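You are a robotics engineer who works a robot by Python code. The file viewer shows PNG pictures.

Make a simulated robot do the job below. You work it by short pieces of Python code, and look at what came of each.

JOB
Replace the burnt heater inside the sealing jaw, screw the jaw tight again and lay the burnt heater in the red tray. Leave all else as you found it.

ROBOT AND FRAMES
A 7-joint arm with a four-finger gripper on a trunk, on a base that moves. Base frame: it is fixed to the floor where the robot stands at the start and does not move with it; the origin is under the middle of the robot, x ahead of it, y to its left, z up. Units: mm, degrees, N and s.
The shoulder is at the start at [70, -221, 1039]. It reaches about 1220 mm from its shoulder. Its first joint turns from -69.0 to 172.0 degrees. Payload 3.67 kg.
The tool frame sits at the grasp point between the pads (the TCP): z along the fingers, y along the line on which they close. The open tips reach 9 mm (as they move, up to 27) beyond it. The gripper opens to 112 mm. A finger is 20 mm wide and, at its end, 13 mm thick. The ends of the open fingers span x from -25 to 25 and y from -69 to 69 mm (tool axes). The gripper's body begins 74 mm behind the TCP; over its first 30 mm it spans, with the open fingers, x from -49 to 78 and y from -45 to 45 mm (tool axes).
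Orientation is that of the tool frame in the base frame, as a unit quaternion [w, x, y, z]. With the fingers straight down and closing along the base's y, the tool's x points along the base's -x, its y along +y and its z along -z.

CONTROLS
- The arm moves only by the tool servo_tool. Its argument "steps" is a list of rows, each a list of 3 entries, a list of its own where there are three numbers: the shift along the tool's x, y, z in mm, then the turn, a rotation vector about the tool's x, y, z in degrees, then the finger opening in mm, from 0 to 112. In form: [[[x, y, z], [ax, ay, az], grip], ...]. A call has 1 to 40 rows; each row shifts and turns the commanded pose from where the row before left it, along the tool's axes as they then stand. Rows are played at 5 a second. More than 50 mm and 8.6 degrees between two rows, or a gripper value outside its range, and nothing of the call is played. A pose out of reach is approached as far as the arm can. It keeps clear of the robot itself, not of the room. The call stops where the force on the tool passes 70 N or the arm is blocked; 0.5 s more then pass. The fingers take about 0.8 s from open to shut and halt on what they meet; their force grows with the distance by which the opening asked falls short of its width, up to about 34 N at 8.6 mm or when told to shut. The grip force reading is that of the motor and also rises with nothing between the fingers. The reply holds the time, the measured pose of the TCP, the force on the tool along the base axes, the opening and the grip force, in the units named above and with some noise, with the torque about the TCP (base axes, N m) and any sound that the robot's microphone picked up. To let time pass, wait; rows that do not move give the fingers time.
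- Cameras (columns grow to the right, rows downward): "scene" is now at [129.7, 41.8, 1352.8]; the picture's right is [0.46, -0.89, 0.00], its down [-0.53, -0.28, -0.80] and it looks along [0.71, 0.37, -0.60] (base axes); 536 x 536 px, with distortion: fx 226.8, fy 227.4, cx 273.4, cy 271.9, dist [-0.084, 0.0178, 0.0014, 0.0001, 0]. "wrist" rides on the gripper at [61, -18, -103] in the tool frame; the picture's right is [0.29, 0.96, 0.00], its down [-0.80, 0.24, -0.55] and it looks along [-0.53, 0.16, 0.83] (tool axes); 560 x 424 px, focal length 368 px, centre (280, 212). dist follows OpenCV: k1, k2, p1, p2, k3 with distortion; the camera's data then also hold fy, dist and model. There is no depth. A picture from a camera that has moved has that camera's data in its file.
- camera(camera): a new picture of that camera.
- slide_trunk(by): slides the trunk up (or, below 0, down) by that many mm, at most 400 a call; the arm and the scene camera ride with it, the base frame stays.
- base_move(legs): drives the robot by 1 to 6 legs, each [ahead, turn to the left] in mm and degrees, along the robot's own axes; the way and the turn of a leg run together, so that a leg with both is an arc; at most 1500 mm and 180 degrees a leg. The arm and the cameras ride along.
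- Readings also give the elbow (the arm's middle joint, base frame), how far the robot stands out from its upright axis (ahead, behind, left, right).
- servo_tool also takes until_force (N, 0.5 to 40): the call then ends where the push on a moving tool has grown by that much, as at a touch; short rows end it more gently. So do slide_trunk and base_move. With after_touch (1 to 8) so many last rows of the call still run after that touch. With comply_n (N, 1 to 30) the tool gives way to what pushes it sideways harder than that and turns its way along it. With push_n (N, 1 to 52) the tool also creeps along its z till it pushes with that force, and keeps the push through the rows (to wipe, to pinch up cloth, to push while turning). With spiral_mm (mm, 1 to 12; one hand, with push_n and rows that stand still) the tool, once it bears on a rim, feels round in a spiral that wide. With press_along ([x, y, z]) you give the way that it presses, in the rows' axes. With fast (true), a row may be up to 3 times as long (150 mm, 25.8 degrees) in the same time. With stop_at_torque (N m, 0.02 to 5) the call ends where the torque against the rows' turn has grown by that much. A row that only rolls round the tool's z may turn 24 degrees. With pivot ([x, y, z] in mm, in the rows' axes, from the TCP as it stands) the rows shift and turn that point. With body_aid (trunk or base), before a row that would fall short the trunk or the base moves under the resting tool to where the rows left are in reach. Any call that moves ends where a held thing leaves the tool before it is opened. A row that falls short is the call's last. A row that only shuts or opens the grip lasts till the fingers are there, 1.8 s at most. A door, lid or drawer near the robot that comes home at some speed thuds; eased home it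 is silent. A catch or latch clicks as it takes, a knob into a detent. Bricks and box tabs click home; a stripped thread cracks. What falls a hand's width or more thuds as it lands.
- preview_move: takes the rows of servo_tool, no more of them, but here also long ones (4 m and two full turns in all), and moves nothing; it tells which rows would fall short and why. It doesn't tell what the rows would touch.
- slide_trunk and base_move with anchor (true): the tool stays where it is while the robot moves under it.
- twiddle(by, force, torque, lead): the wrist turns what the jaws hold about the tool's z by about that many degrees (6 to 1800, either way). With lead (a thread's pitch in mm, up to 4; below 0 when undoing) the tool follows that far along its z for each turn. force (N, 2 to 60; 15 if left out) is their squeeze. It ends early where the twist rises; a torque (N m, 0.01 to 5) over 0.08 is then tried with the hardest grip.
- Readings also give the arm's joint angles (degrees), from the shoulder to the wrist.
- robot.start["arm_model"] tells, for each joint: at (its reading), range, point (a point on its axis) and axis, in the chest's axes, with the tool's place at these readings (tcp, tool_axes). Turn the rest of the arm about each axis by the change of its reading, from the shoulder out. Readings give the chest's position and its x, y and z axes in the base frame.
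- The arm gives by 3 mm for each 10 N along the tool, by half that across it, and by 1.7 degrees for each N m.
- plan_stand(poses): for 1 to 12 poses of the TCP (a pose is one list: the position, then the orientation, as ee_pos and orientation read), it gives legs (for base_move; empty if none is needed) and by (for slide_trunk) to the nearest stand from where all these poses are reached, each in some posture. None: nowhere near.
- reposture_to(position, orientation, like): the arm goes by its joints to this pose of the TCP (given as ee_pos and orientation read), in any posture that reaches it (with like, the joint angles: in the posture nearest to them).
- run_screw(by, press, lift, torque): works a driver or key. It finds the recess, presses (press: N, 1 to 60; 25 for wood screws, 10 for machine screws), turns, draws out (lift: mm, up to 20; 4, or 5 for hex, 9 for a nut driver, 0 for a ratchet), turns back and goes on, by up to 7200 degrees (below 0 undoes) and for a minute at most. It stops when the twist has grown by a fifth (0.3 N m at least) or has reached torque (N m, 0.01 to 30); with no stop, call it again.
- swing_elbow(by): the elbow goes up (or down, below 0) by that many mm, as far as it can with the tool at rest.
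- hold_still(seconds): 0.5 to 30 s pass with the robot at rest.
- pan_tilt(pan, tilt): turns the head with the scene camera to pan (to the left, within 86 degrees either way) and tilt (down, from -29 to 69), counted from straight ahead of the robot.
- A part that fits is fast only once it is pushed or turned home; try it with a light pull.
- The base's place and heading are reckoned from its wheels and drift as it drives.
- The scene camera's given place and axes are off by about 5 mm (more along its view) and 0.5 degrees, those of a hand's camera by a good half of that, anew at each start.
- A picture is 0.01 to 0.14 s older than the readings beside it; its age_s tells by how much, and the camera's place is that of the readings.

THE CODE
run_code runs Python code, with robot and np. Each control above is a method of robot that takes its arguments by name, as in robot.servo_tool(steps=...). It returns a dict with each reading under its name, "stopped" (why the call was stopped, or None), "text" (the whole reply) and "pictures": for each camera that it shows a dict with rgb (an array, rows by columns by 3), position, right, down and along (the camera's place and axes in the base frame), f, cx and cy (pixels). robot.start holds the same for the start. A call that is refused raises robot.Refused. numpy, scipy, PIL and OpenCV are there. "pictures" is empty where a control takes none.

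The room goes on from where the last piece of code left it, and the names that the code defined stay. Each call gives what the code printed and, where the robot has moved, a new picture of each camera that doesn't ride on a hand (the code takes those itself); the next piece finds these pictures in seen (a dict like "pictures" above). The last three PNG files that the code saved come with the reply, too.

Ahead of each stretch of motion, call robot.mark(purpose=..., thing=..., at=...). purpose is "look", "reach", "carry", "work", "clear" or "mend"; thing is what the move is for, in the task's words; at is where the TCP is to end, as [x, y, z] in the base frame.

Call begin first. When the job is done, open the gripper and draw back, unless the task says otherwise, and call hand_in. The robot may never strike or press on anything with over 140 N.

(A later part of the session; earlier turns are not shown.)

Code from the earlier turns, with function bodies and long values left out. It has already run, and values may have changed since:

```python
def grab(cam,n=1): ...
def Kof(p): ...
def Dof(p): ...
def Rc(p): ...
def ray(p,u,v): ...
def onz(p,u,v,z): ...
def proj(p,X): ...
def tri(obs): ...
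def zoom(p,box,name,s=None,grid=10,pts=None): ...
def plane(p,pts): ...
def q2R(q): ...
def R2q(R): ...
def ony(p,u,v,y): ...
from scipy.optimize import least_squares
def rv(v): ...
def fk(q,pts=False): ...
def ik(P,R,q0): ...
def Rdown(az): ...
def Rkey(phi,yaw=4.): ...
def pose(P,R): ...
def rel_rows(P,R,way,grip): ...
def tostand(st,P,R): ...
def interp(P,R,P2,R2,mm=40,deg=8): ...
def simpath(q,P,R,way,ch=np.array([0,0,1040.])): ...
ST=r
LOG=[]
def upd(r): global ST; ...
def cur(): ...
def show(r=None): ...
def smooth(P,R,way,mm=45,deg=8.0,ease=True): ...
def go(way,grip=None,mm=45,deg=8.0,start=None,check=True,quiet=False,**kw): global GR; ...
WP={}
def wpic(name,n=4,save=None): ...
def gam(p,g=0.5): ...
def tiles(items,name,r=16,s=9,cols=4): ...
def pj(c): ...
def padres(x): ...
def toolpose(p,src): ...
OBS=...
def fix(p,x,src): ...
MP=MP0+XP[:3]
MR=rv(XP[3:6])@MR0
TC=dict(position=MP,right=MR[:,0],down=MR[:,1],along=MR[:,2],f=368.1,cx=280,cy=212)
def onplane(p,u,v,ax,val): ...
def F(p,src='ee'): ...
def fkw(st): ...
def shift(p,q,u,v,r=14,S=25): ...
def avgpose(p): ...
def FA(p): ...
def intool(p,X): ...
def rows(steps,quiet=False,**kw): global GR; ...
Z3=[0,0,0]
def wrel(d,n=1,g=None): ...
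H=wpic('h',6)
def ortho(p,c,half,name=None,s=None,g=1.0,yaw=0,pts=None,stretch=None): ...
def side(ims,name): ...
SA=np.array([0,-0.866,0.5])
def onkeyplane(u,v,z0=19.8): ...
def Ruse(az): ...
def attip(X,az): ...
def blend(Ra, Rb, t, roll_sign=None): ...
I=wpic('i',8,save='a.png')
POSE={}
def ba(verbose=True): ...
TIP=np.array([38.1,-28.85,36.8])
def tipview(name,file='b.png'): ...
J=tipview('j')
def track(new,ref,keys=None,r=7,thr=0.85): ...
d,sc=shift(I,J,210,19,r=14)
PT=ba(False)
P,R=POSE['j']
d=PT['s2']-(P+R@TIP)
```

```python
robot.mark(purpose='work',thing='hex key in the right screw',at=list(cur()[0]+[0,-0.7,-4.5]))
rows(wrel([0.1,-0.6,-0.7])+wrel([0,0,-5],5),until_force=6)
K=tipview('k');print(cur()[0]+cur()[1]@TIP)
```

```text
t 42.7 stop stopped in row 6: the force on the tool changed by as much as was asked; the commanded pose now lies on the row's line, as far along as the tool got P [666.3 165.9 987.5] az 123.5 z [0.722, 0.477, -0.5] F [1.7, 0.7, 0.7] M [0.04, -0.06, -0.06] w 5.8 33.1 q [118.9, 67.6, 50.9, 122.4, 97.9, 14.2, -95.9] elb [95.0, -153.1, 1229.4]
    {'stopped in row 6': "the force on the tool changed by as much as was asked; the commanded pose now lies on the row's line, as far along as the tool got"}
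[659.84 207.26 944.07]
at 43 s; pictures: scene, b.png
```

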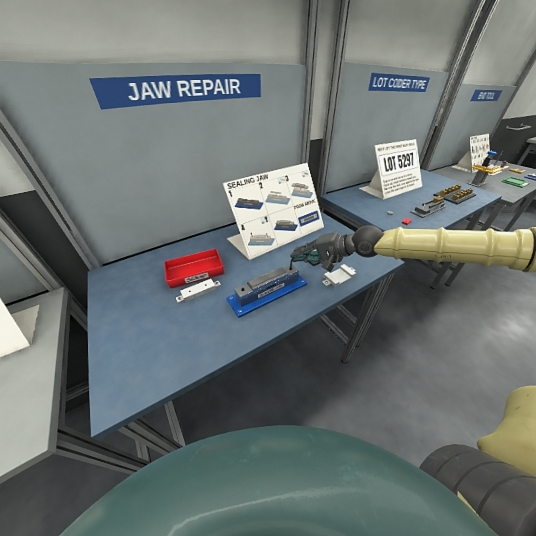

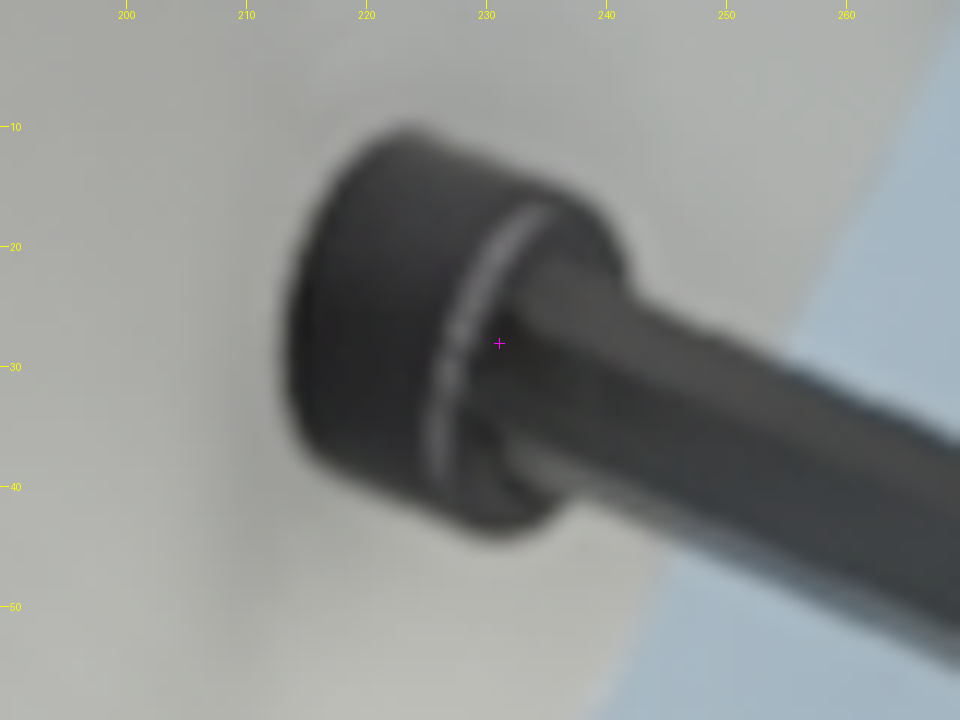

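```python
def L(v): return [float(a) for a in v]
r=rows([[Z3,Z3,0]]*5,push_n=9,press_along=L(SA))
print(r['text'])
K2=tipview('k2');print(cur()[0]+cur()[1]@TIP,shift(K,K2,219,25,r=8),shift(H,K2,300,65,r=12))
```

```text
t 43.9 stop None P [667.1 165.9 985. ] az 123.5 z [0.723, 0.479, -0.497] F [2.6, -0.4, 3.9] M [0.08, -0.03, -0.09] w 5.8 32.8 q [118.6, 67.6, 50.8, 122.4, 97.6, 13.7, -95.8] elb [96.2, -151.7, 1227.7]
    {'mean force': [3.41, -0.54, 5.93]}
t: 43.9
ee_pos: [667.1, 165.9, 985.0]
orientation: [0.237, 0.41, 0.762, 0.442]
wrist_force: [2.6, -0.4, 3.9]
mean force: [3.41, -0.54, 5.93]
moment: [0.08, -0.03, -0.09]
width: 5.8
grip_force: 32.8
joint angles: [118.6, 67.6, 50.8, 122.4, 97.6, 13.7, -95.8]
elbow: [96.2, -151.7, 1227.7]
joints allow a turn about the tool's z of: [320.0, -80.0]
trunk travel left (down, up): [-587.0, 253.0]
robot x, y, heading: [59.2, 590.8, -18.6]
stands out: [754.0, 280.0, 300.0, 785.0]
chest position: [55.7, 590.7, 1138.6]
chest axes: [[0.9464, -0.323, -0.0004], [0.323, 0.9464, 0.0006], [0.0002, -0.0007, 1.0]]
head pan, tilt: [-10.0, 41.9]
[660.73 207.43 941.72] (array([6.82, 2.57]), np.float32(0.9968865)) (array([-13.23,  -9.06]), np.float32(0.8150436))
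at 44 s; pictures: scene, b.png
```

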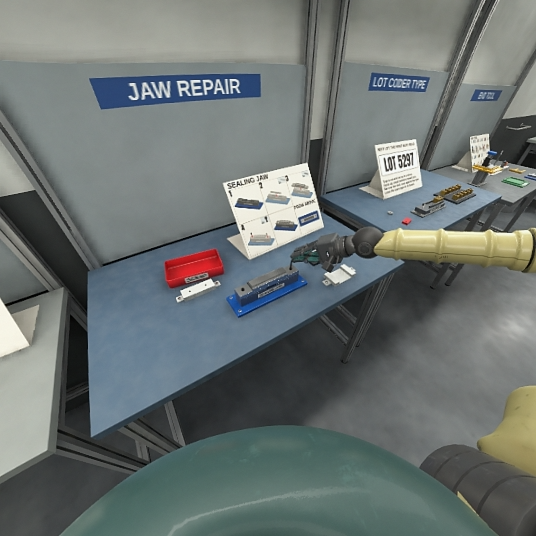

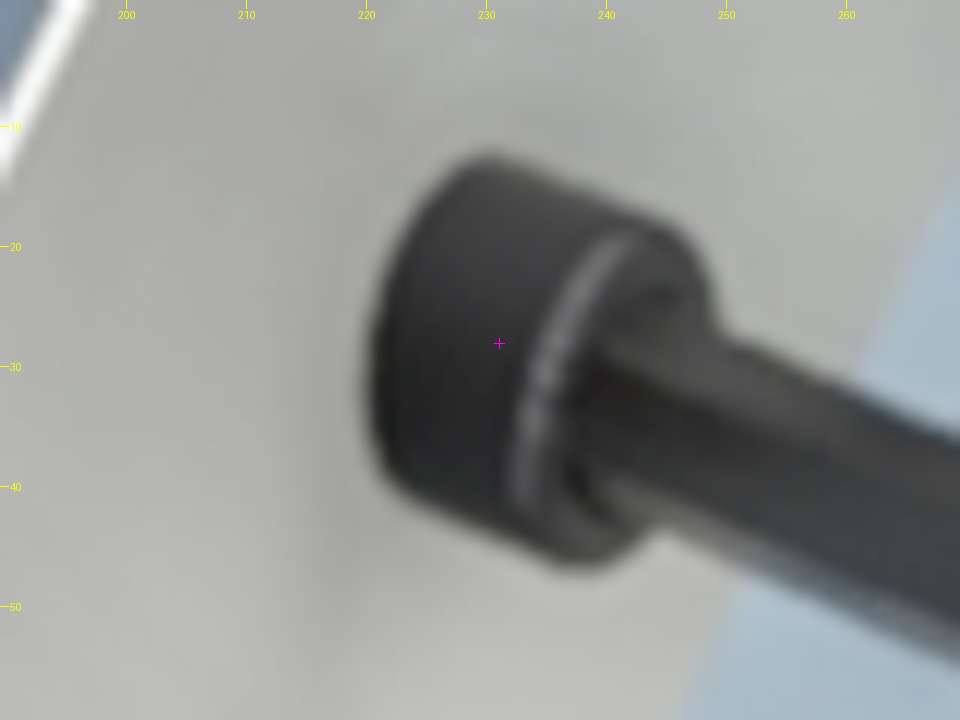

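```python
def taxis(piv=None,mean=False):
    P,R=cur();piv=TIP if piv is None else piv
    return (np.array(ST['moment'])+np.cross(-R@piv/1000,ST['wrist_force']))
def turnkey(deg,n,**kw):
    r=rows([[Z3,-SA*deg/n,0]]*n,quiet=True,pivot=L(TIP),**kw);P,R=cur()
    print('az %.1f'%np.degrees(np.arctan2(R[1,0],R[0,0])),'tip',P+R@TIP,'F',r['wrist_force'],'T',taxis(),'w',r['width'],r['grip_force']);return r
robot.mark(purpose='work',thing='right screw of the sealing jaw',at=list(attip(PT['s2']-[0,0,4],200)[0]))
for i in range(4):
    r=turnkey(2.5,1)
    if np.linalg.norm(r['wrist_force'])>30: break
K3=wpic('k3');zoom(gam(K3,.6),(190,0,350,140),'b.png',pts=[(231.5,28),(285,53),(304.5,100)])
```

```text
az 125.5 tip [661.05 206.06 941.33] F [3.8, -0.2, 2.8] T [ 0.02  0.05 -0.  ] w 5.8 32.8
az 128.1 tip [659.78 205.7  941.55] F [4.3, -2.7, 3.8] T [ 0.03  0.04 -0.01] w 5.8 32.0
az 130.4 tip [660.73 205.69 942.19] F [5.1, -2.1, 2.7] T [-0.07  0.08 -0.04] w 5.8 32.4
az 132.9 tip [660.14 206.38 939.96] F [5.6, -3.4, 3.2] T [ 0.03  0.05 -0.07] w 5.8 32.4
at 46 s; pictures: scene, b.png
```

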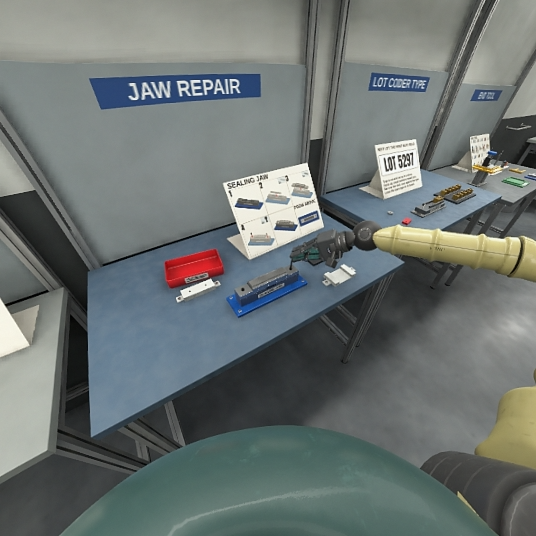

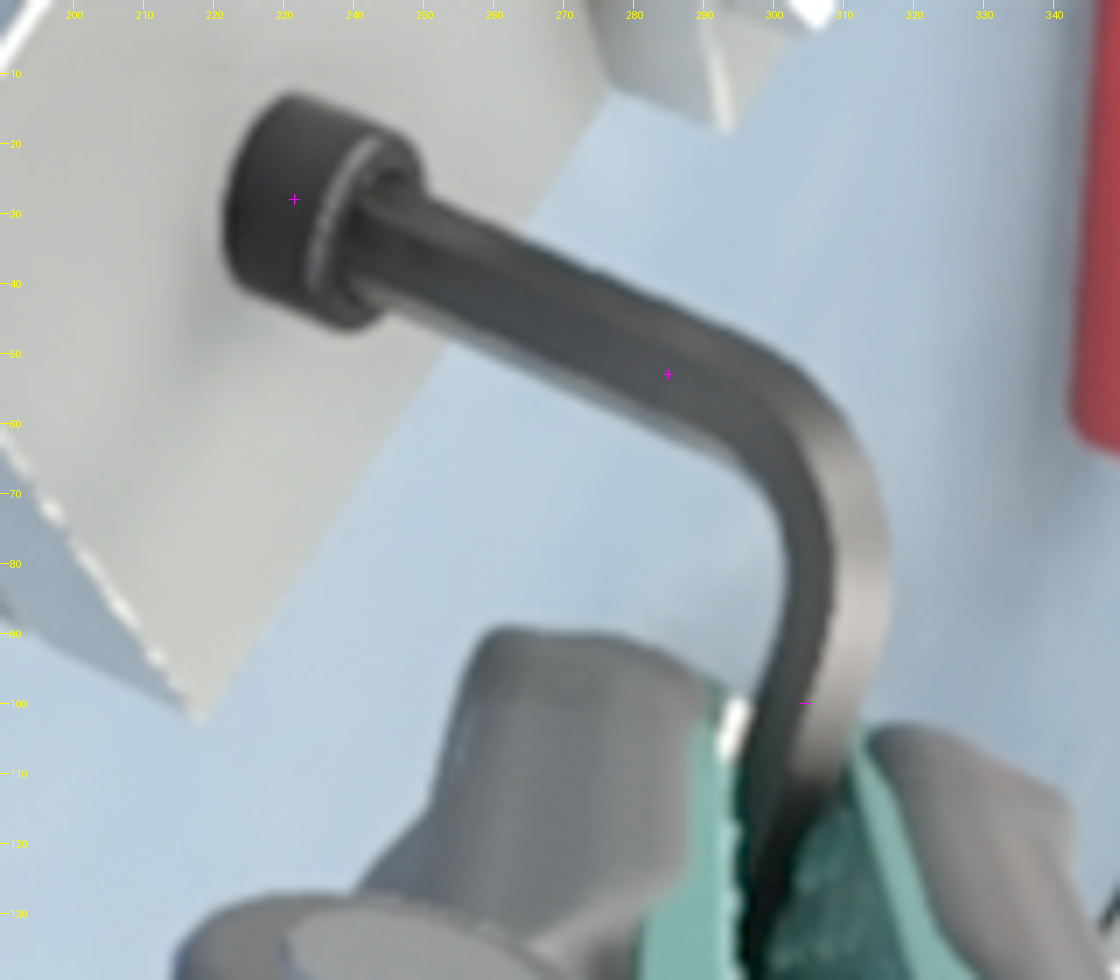

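```python
def turnkey(deg,n,relief=0.08,**kw):
    Fh=np.array(ST['wrist_force']);Fh[2]=0;d=cur()[1].T@Fh*relief
    r=rows([[d/n,-SA*deg/n,0]]*n,quiet=True,pivot=L(TIP),**kw);P,R=cur()
    print('az %.1f'%np.degrees(np.arctan2(R[1,0],R[0,0])),'tip',P+R@TIP,'F',r['wrist_force'],'T',taxis(),'w',r['width'],r['grip_force']);return r
for i in range(6):
    r=turnkey(2.5,1)
    if np.linalg.norm(r['wrist_force'])>25 or abs(taxis()[2])>0.7: break
def keyview(n,f='b.png'):
    p=wpic(n);zoom(gam(p,.6),(190,0,350,140),f,pts=[(231.5,28),(285,53),(304.5,100)]);return p
keyview('k4');
```

```text
az 135.2 tip [658.65 206.38 941.95] F [5.5, -1.3, 4.0] T [-0.06  0.09 -0.03] w 5.8 32.6
az 138.3 tip [659.95 207.69 941.82] F [2.1, -1.0, 1.1] T [ 0.07  0.05 -0.04] w 5.8 32.3
az 140.9 tip [660.54 207.19 941.63] F [2.9, 1.4, 4.8] T [-0.11  0.08  0.05] w 5.8 32.8
az 143.4 tip [660.21 206.6  941.75] F [0.2, 2.0, 2.5] T [-0.09  0.04 -0.  ] w 5.8 32.6
az 145.6 tip [660.39 206.87 940.31] F [3.4, -1.4, -0.1] T [0.01 0.04 0.  ] w 5.8 32.3
az 148.3 tip [660.05 207.2  941.5 ] F [0.9, 0.2, 1.6] T [-0.01 -0.04 -0.  ] w 5.8 32.9
at 49 s; pictures: scene, b.png
```

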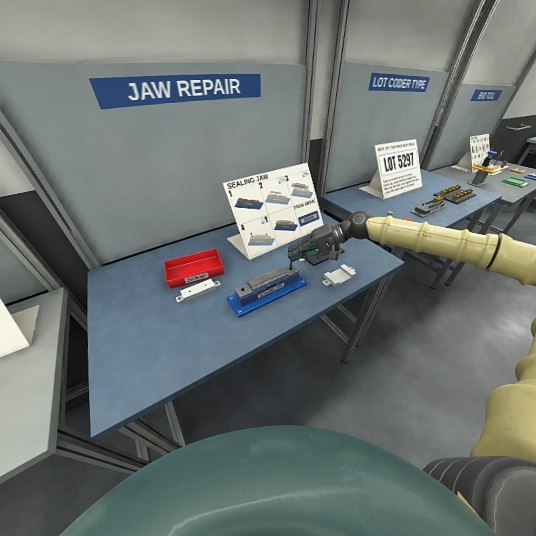

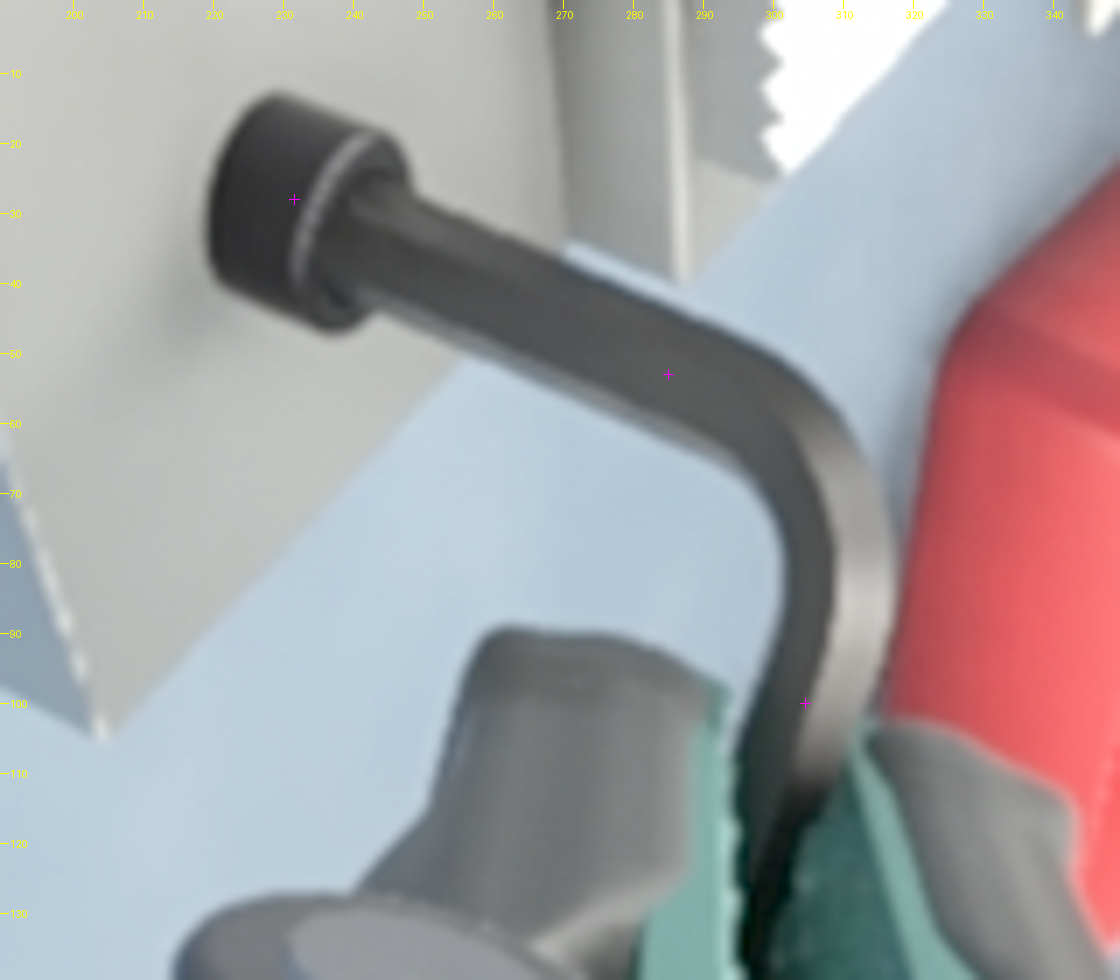

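```python
r=turnkey(40,10,push_n=9,press_along=L(SA),stop_at_torque=0.35)
print(r['stopped']);show()
keyview('k5');
```

```text
az -171.8 tip [659.77 206.94 941.46] F [0.8, 0.4, 9.2] T [-0.06 -0.06 -0.01] w 5.8 32.6
None
t 51.8 stop None P [700.3 195.  984.5] az -171.8 z [-0.127, 0.858, -0.497] F [0.8, 0.4, 9.2] M [0.07, 0.28, -0.04] w 5.8 32.6 q [80.8, 50.5, 98.6, 88.6, 143.7, 81.9, -173.2] elb [266.5, -112.8, 1089.5]
at 52 s; pictures: scene, b.png
```

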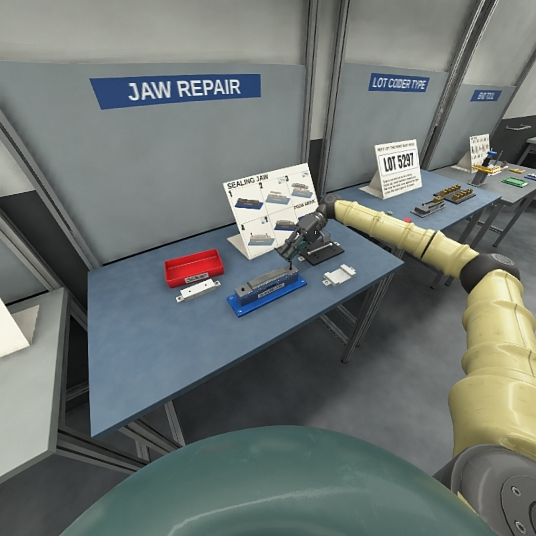

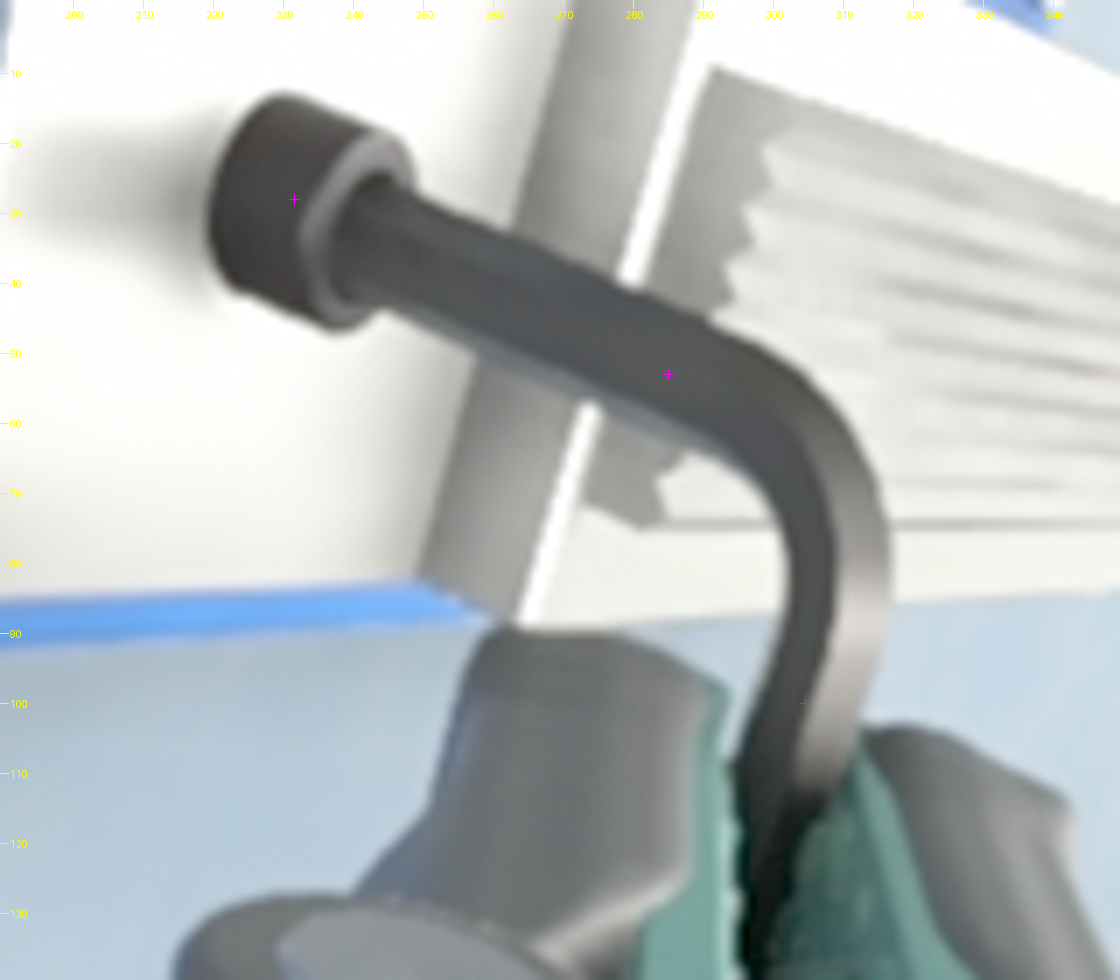

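```python
def st(p,lo,hi,g=0.7):
    q=dict(p);q['rgb']=(255*np.clip((p['rgb'].astype(float)-lo)/(hi-lo),0,1)**g).astype(np.uint8);return q
wpic('k5',16)
tiles([(st(WP['i'],0,70),218,21),(st(WP['j'],0,70),225,28),(st(WP['k'],0,70),232,29),(st(WP['k2'],0,70),238,31),(st(WP['k3'],0,70),238,31),(st(WP['k4'],0,70),238,31),(st(WP['k5'],0,90),238,31)],'a.png',r=18,s=10)
for l in LOG[-12:]: print(l['wrist_force'],l['moment'],[k for k in l if k not in robot.start])
```

```text
[2.6, -0.4, 3.9] [0.08, -0.03, -0.09] ['mean force', "joints allow a turn about the tool's z of"]
[3.8, -0.2, 2.8] [0.13, -0.09, -0.16] ["joints allow a turn about the tool's z of"]
[4.3, -2.7, 3.8] [0.07, -0.11, -0.16] ["joints allow a turn about the tool's z of"]
[5.1, -2.1, 2.7] [-0.05, -0.11, -0.22] ["joints allow a turn about the tool's z of"]
[5.6, -3.4, 3.2] [0.01, -0.15, -0.25] ["joints allow a turn about the tool's z of"]
[5.5, -1.3, 4.0] [0.04, -0.09, -0.23] ["joints allow a turn about the tool's z of"]
[2.1, -1.0, 1.1] [0.07, -0.02, -0.1] ["joints allow a turn about the tool's z of"]
[2.9, 1.4, 4.8] [0.13, 0.04, -0.09] ["joints allow a turn about the tool's z of"]
[0.2, 2.0, 2.5] [0.09, 0.08, -0.05] ["joints allow a turn about the tool's z of"]
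[3.4, -1.4, -0.1] [-0.05, -0.11, -0.09] ["joints allow a turn about the tool's z of"]
[0.9, 0.2, 1.6] [0.05, -0.04, -0.04] ["joints allow a turn about the tool's z of"]
[0.8, 0.4, 9.2] [0.07, 0.28, -0.04] ["joints allow a turn about the tool's z of"]
at 52 s; pictures: t.png, a.png
```

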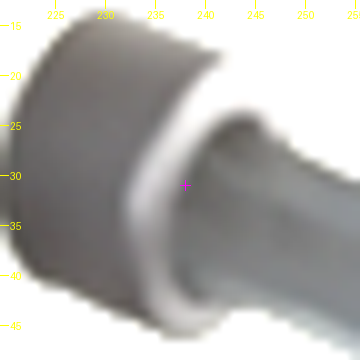

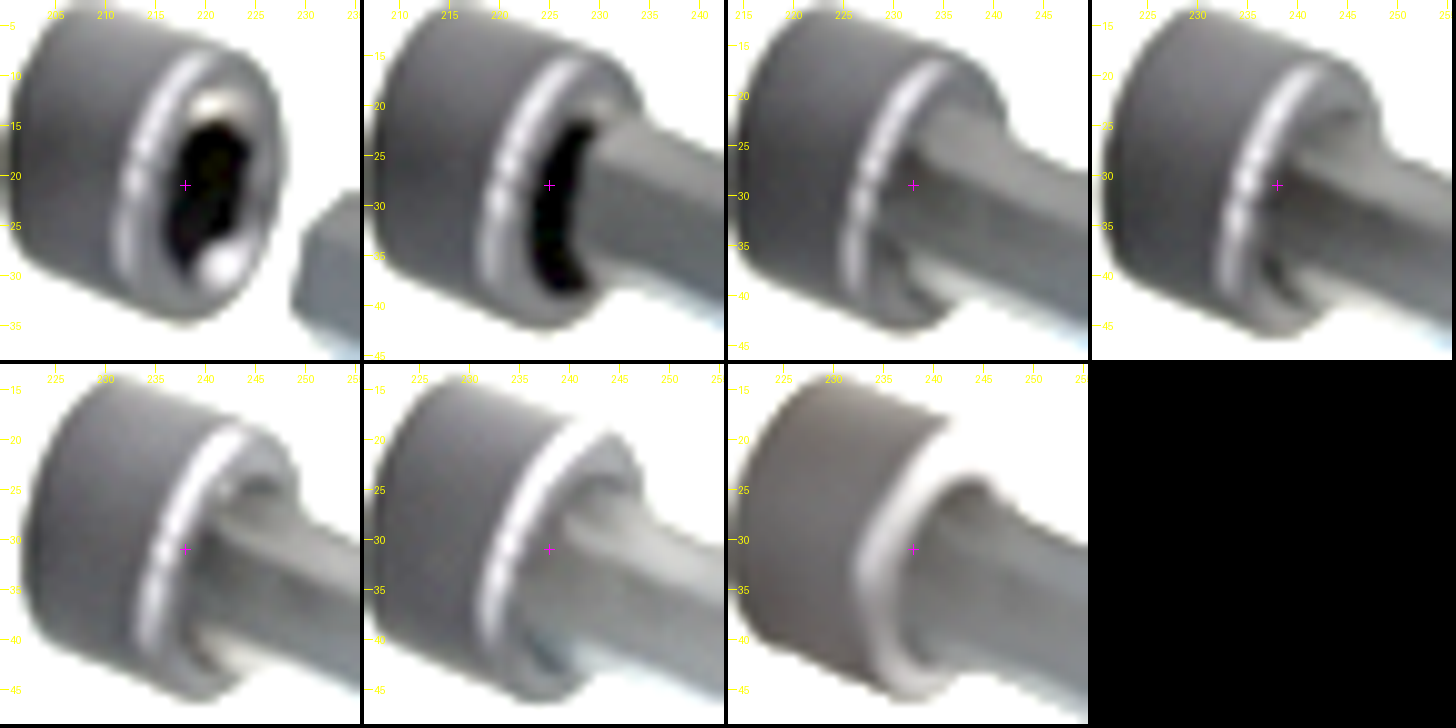

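```python
def FP(n):
    P,R=POSE[n];q=dict(WP[n]);q['position']=P+R@MP;q['right'],q['down'],q['along']=(R@MR).T;return q
SC1=onz(FP('a'),282.2,100.7,945);print(SC1)
P,R=cur();tip=P+R@TIP
for a0 in (60,120):
    way=[attip(tip+[0,0,15],188),attip((tip+SC1)/2+[0,0,30],(188+a0)/2),attip(SC1+[0,0,7],a0),attip(SC1,a0+45),attip(SC1,a0+90)]
    print(a0,robot.preview_move(steps=rel_rows(P,R,way,0))['text'])
robot.mark(purpose='carry',thing='hex key to the left screw',at=list(attip(SC1+[0,0,7],120)[0]))
rows(wrel([0,0,4])+wrel([0,0,10]))
tipview('l');
```

```text
[648.37 386.27 945.  ]
60 every row is in reach
120 every row is in reach
t 52.5 stop None P [700.8 196.5 995.3] az -171.7 z [-0.128, 0.858, -0.497] F [0.9, -0.8, 0.6] M [-0.01, 0.01, 0.03] w 5.8 32.8 q [78.7, 50.2, 103.1, 88.9, 141.7, 83.2, -170.8] elb [265.2, -112.3, 1074.5]
at 53 s; pictures: scene, b.png
```

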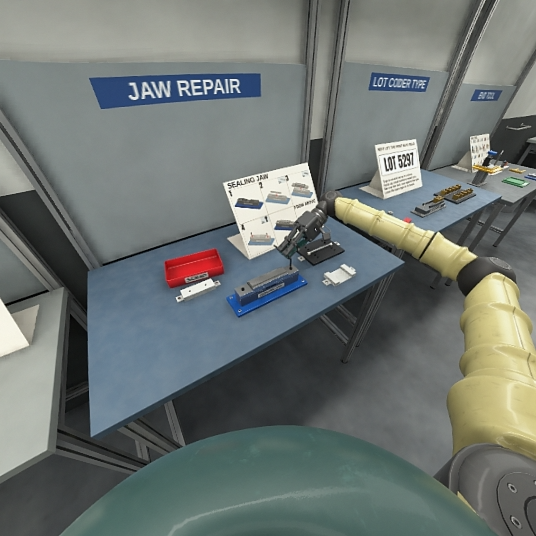

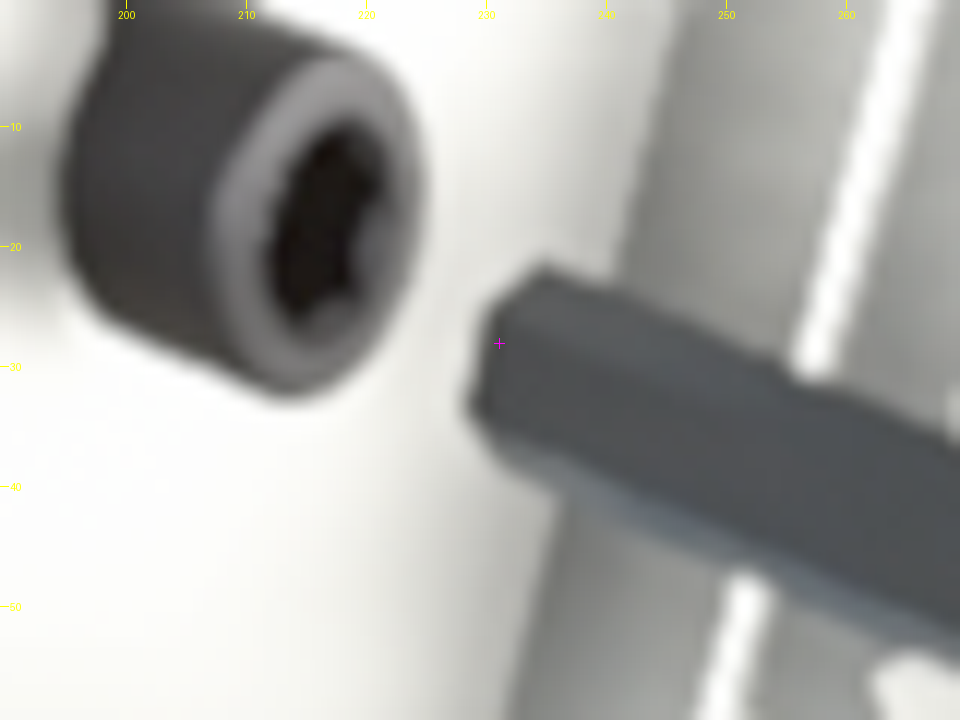

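```python
P,R=cur();tip=P+R@TIP
SC1e=SC1+[-1,0,0]
go([attip(tip+[0,8,15],182),attip((tip+SC1)/2+[0,0,26],150),attip(SC1e+[0,-6,20],122),attip(SC1e+[0,0,5],120)])
M=wpic('m',8,save='a.png');zoom(gam(M,0.6),(190,0,270,60),'b.png',s=12,pts=proj(TC,TIP))
side([ortho(FA(WP['l']),onz(FA(WP['l']),216.3,18.6,945),7,s=40,stretch=(0,100)),ortho(FA(I),onz(FA(I),220.4,21.3,945),7,s=40,stretch=(0,70))],'c.png')
```

```text
t 55.0 stop None P [650.4 341.2 991. ] az 120.3 z [0.75, 0.435, -0.499] F [1.2, 0.5, -1.2] M [0.01, 0.01, 0.0] w 5.8 32.2 q [82.7, 58.6, 92.8, 135.1, 46.4, 40.0, -44.3] elb [196.9, -137.5, 1105.4]
at 55 s; pictures: scene, a.png, b.png, c.png
```

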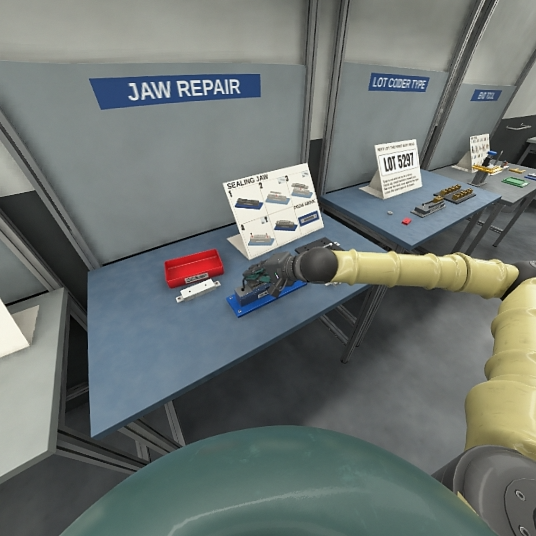

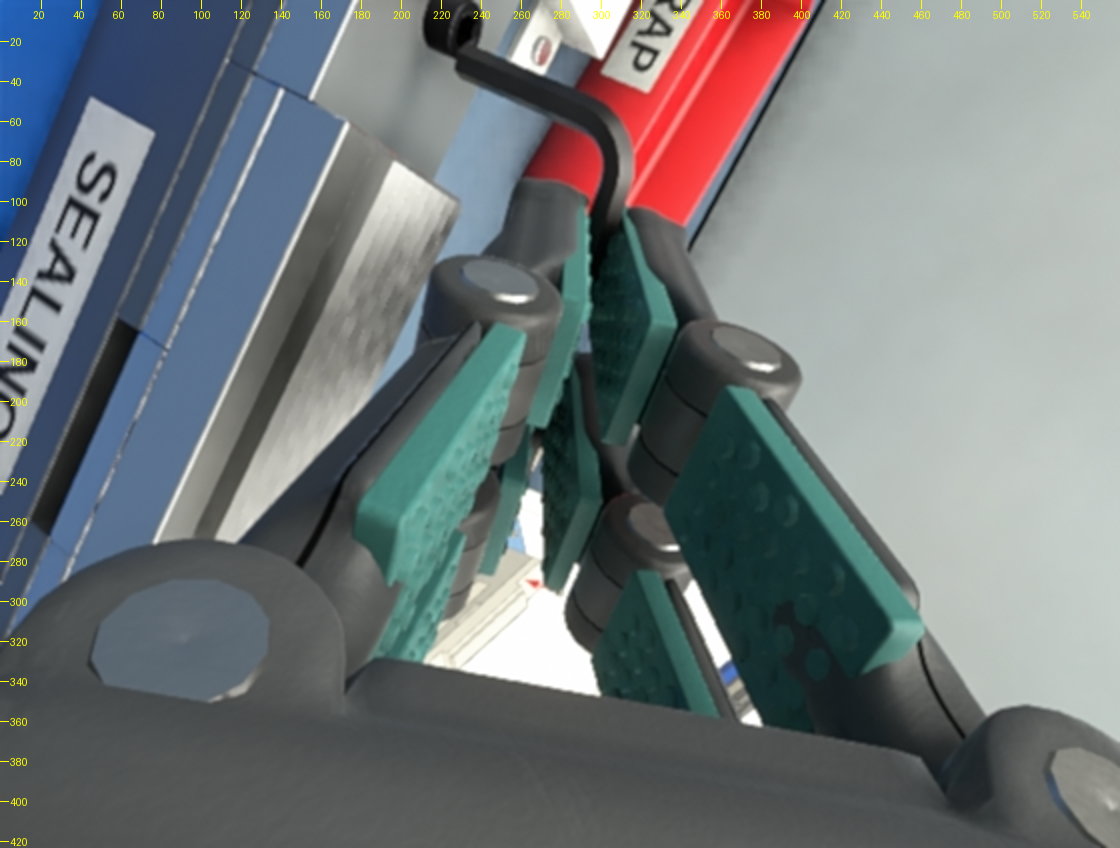

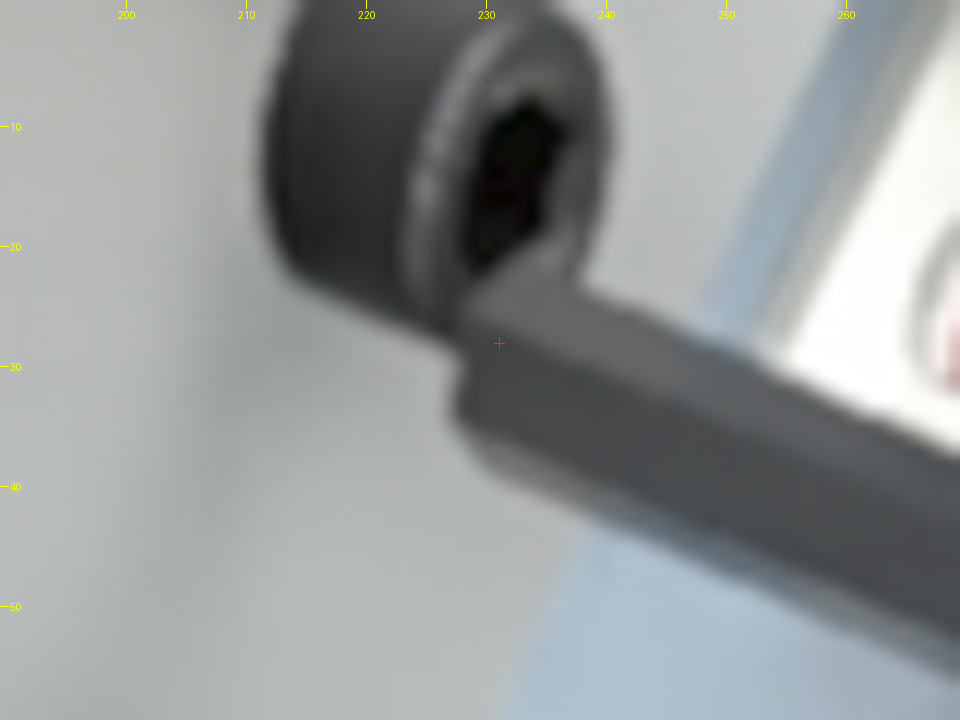

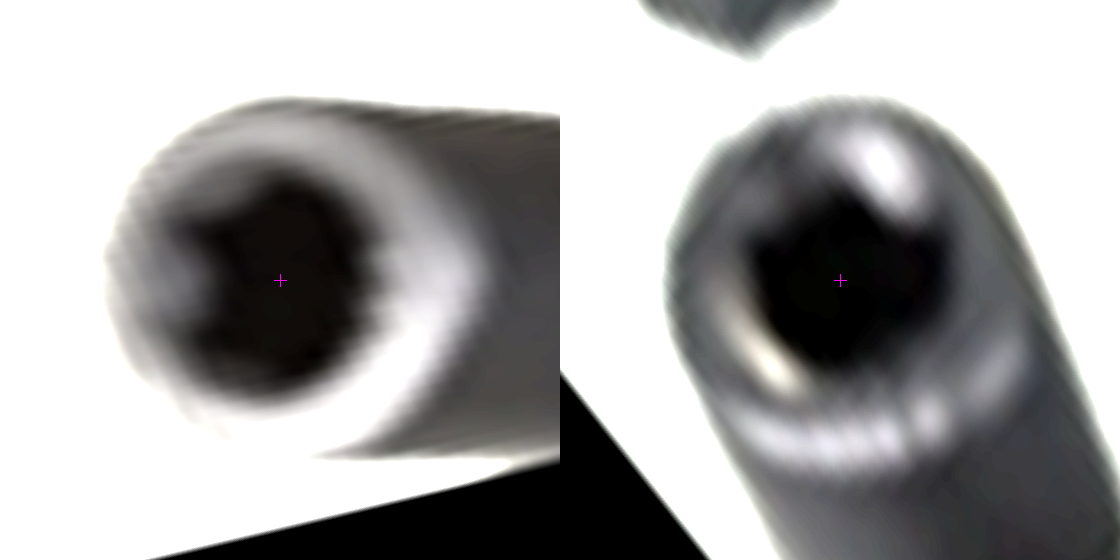

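```python
OBS['s1']=[('a',282.2,100.7),('m',231.8,14.3)]
PT=ba(False);P,R=POSE['m'];d=PT['s1']-(P+R@TIP);print(PT['s1'],d,R.T@d)
X=onz(FA(M),231.8,14.3,945);Pa,Ra=avgpose(M);print(X,X-(Pa+Ra@TIP))
rows(wrel([d[0]*.8,d[1]*.8,0])+[[Z3,Z3,0]]*2)
N=tipview('n');d_,sc=shift(M,N,219,14,r=11);print(d_,sc)
OBS['s1'].append(('n',231.8+d_[0],14.3+d_[1]))
for k,uv in dict(lab1=(43.5,47.5),lab2=(76,65.5),ridgeLf=(229,100),slotL=(58.5,158)).items(): OBS[k]=[('m',*uv)]
track('n','m',['lab1','lab2','ridgeLf','slotL'])
for k in ['lab1','lab2','ridgeLf','slotL']: del OBS[k]
PT=ba(False);P,R=POSE['n'];d=PT['s1']-(P+R@TIP);print(PT['s1'],d,R.T@d)
```

```text
[648.07 386.49 944.21] [ 1.28  4.84 -3.28] [ 3.55 -1.06  4.7 ]
[646.79 386.55 945.  ] [ 0.19  4.43 -2.48]
t 55.9 stop None P [652.8 346.4 991. ] az 120.2 z [0.749, 0.434, -0.501] F [0.2, 0.3, -1.2] M [-0.02, 0.01, 0.02] w 5.8 32.3 q [82.7, 58.0, 92.8, 135.1, 46.0, 40.5, -43.8] elb [201.5, -140.3, 1098.6]
    {'mean force': [0.55, -0.14, 0.06]}
[-7.32 12.28] 0.9846713
lab1 [35.67 60.38] 1.0
lab2 [67.92 78.67] 1.0
ridgeLf [217.89 109.98] 0.73
slotL [ 50.47 171.26] 0.98
[648.04 386.57 944.16] [-0.34 -0.55 -2.36] [-0.3  -2.33  0.69]
at 56 s; pictures: scene, b.png
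```

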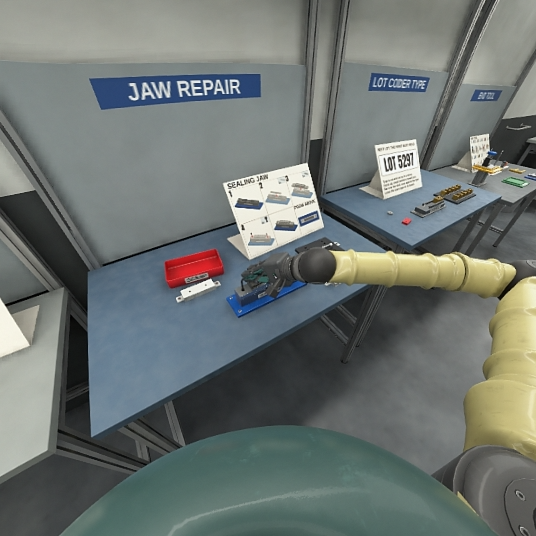

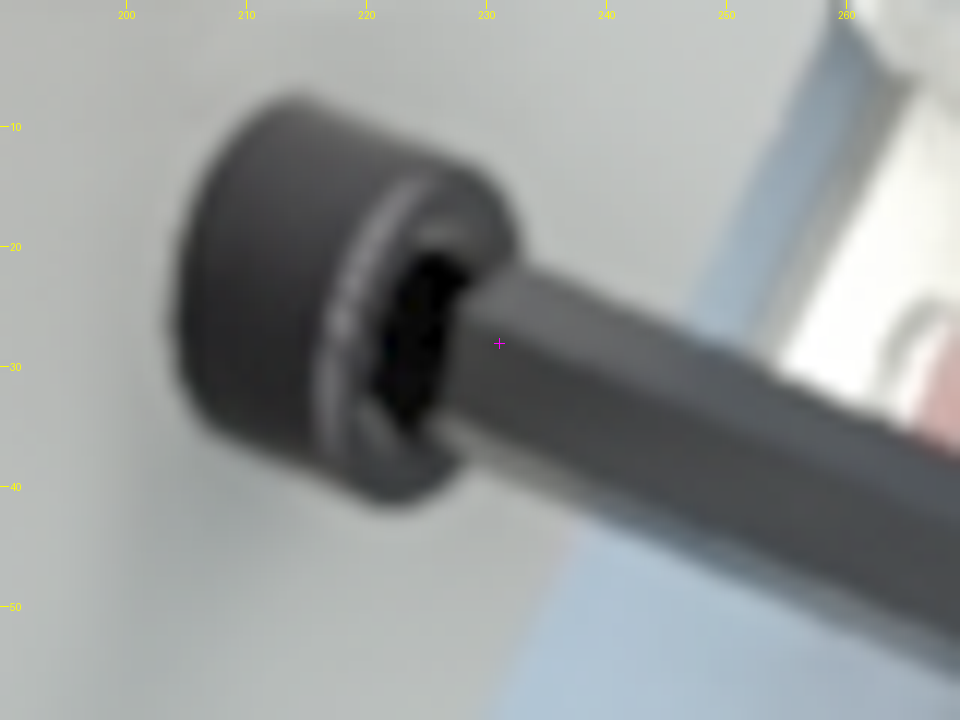

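```python
robot.mark(purpose='work',thing='hex key in the left screw',at=list(cur()[0]+[-0.5,-0.5,-6]))
rows(wrel([-0.6,-0.5,-1.5]),quiet=True)
r=rows([[Z3,Z3,0]]*7,push_n=9,press_along=L(SA))
O=tipview('o');print(cur()[0]+cur()[1]@TIP,shift(N,O,211,22,r=8))
```

```text
t 58.1 stop None P [651.4 344.5 984.8] az 120.2 z [0.752, 0.437, -0.494] F [1.3, -3.5, 8.8] M [0.22, -0.09, -0.08] w 5.8 32.3 q [81.8, 58.1, 92.6, 135.1, 44.4, 39.7, -43.0] elb [200.9, -137.7, 1096.1]
    {'mean force': [1.08, -2.09, 4.66]}
[647.62 386.36 941.54] (array([14.2 ,  6.97]), np.float32(0.97458553))
at 58 s; pictures: scene, b.png
```

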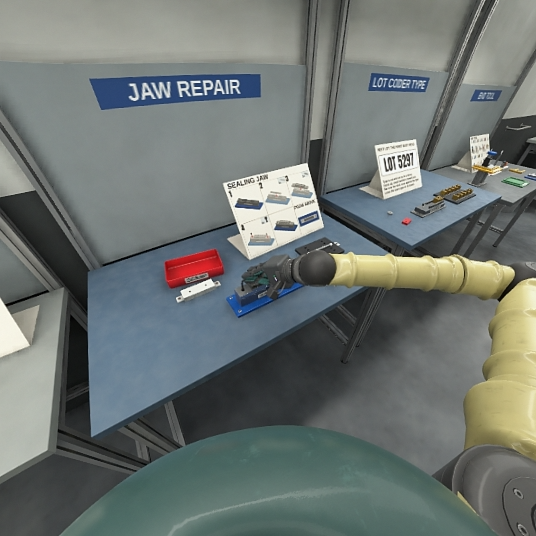

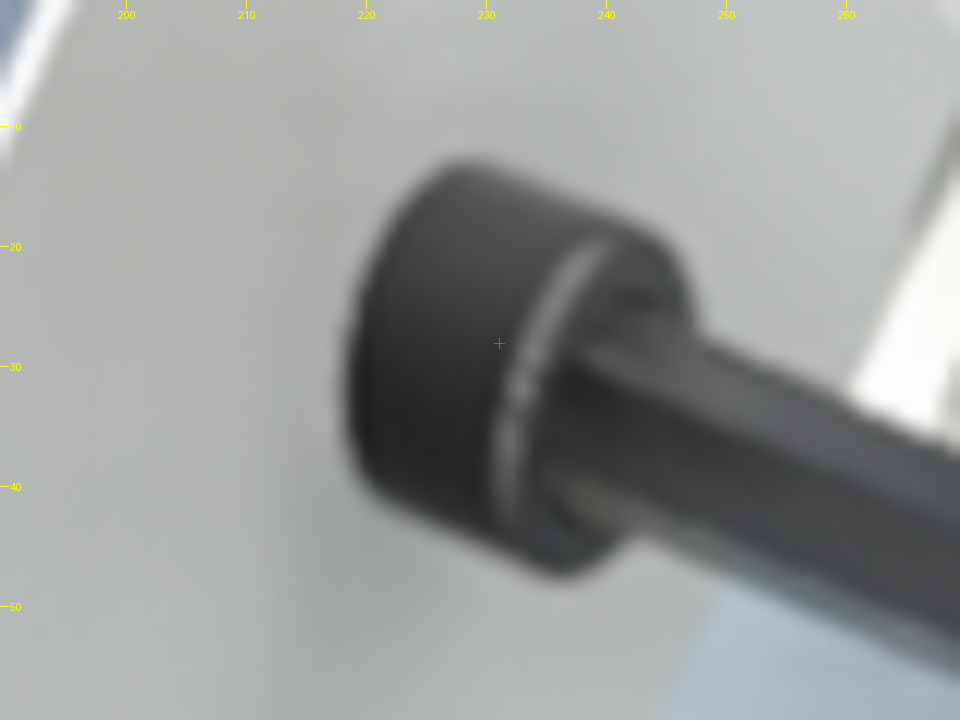

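```python
robot.mark(purpose='work',thing='left screw of the sealing jaw',at=list(attip(PT['s1']-[0,0,3],155)[0]))
r=turnkey(35,12,push_n=9,press_along=L(SA),stop_at_torque=0.15)
print(r['stopped']);show()
keyview('o2');
```

```text
az 155.0 tip [647.67 387.03 942.22] F [0.1, -1.2, 7.1] T [ 0.01  0.   -0.03] w 5.8 32.7
None
t 60.9 stop None P [674.9 354.9 985.4] az 155.0 z [0.365, 0.787, -0.497] F [0.1, -1.2, 7.1] M [0.19, 0.19, 0.0] w 5.8 32.7 q [85.9, 55.2, 89.6, 118.8, 118.9, 33.6, -128.6] elb [227.0, -132.2, 1114.9]
at 61 s; pictures: scene, b.png
```

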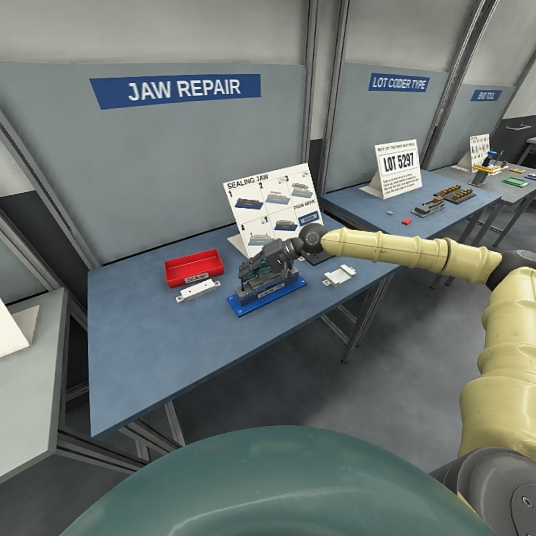

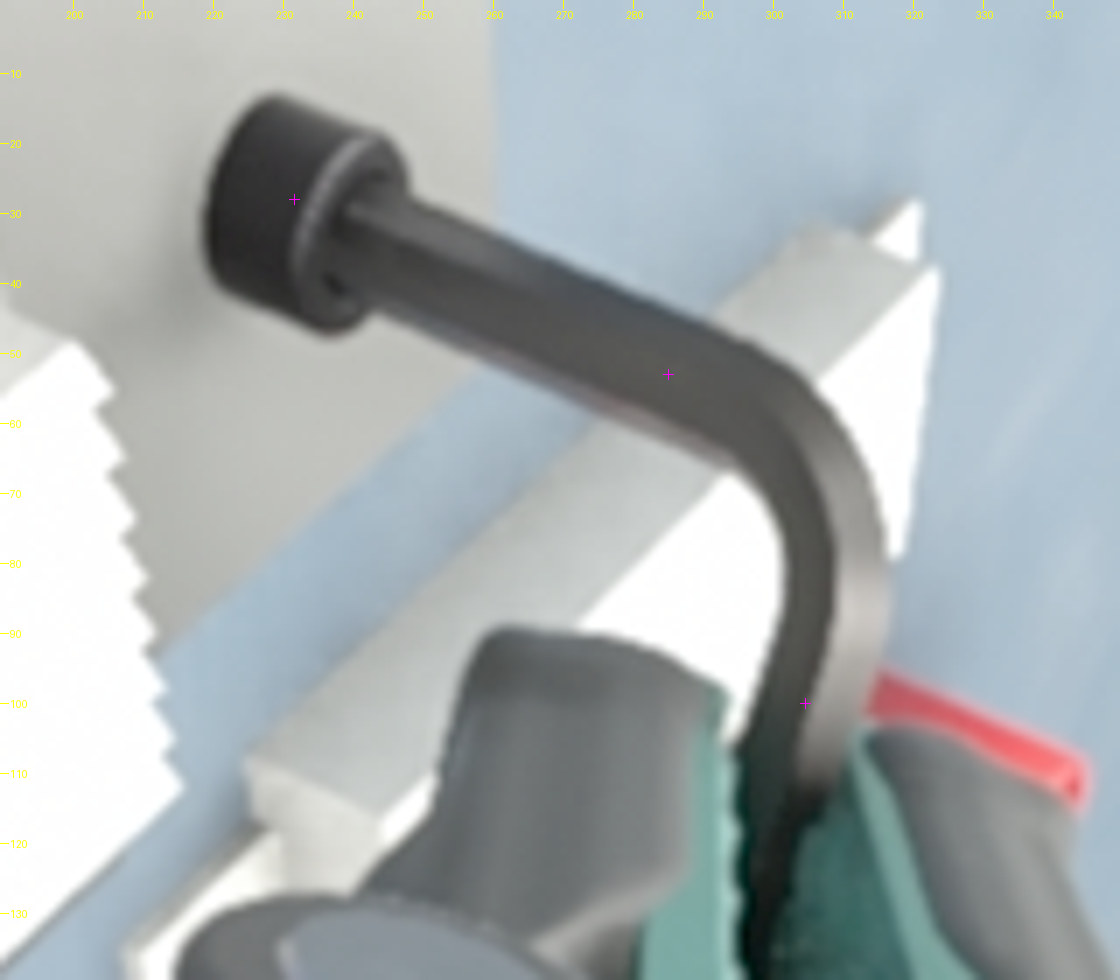

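```python
robot.mark(purpose='clear',thing='hex key out of the left screw',at=list(cur()[0]+[0,0,10]))
rows(wrel([0,0,4])+wrel([0,0,8]))
Q=tipview('q');wpic('q',16)
```

```text
t 61.6 stop None P [675.  356.1 993.3] az 155.4 z [0.362, 0.785, -0.502] F [0.1, 0.7, 0.8] M [0.02, 0.02, -0.01] w 5.8 32.3 q [86.8, 55.1, 89.8, 118.7, 119.0, 34.5, -128.1] elb [228.9, -130.0, 1121.6]
at 62 s; pictures: scene, b.png
```

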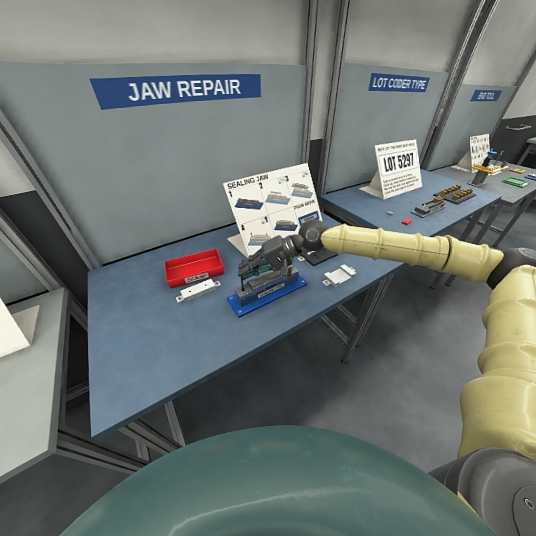

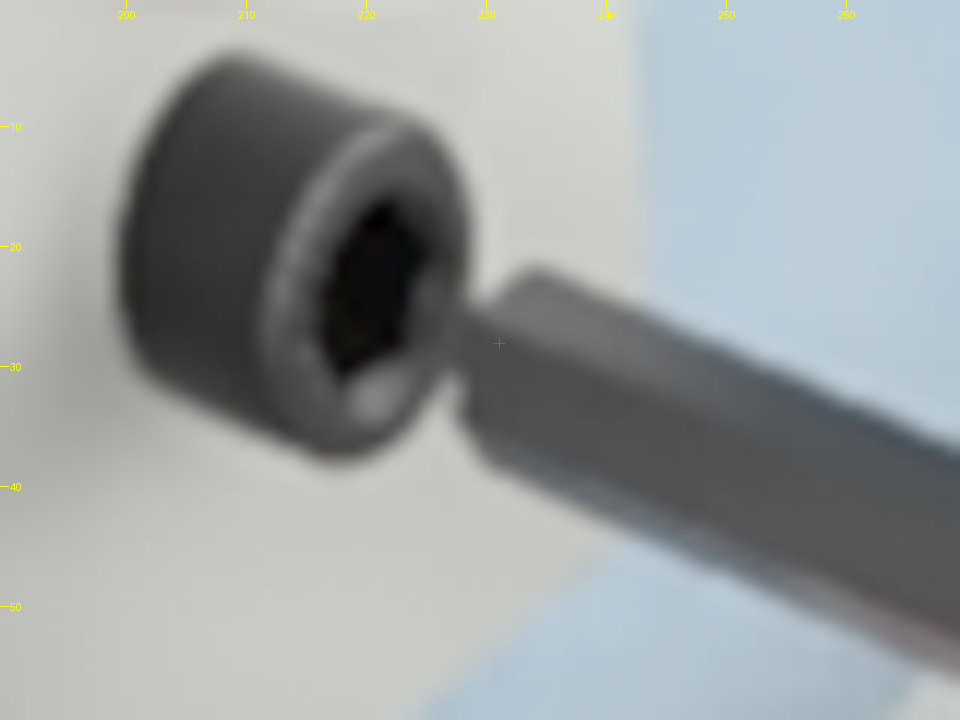

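```python
Q=WP['q']
side([ortho(FA(M),onz(FA(M),231.8,14.3,945),7,s=40,stretch=(0,60)),ortho(FA(Q),onz(FA(Q),220.2,23.6,945),7,s=40,stretch=(0,60))],'c.png')
```

```text
at 62 s; pictures: c.png
```

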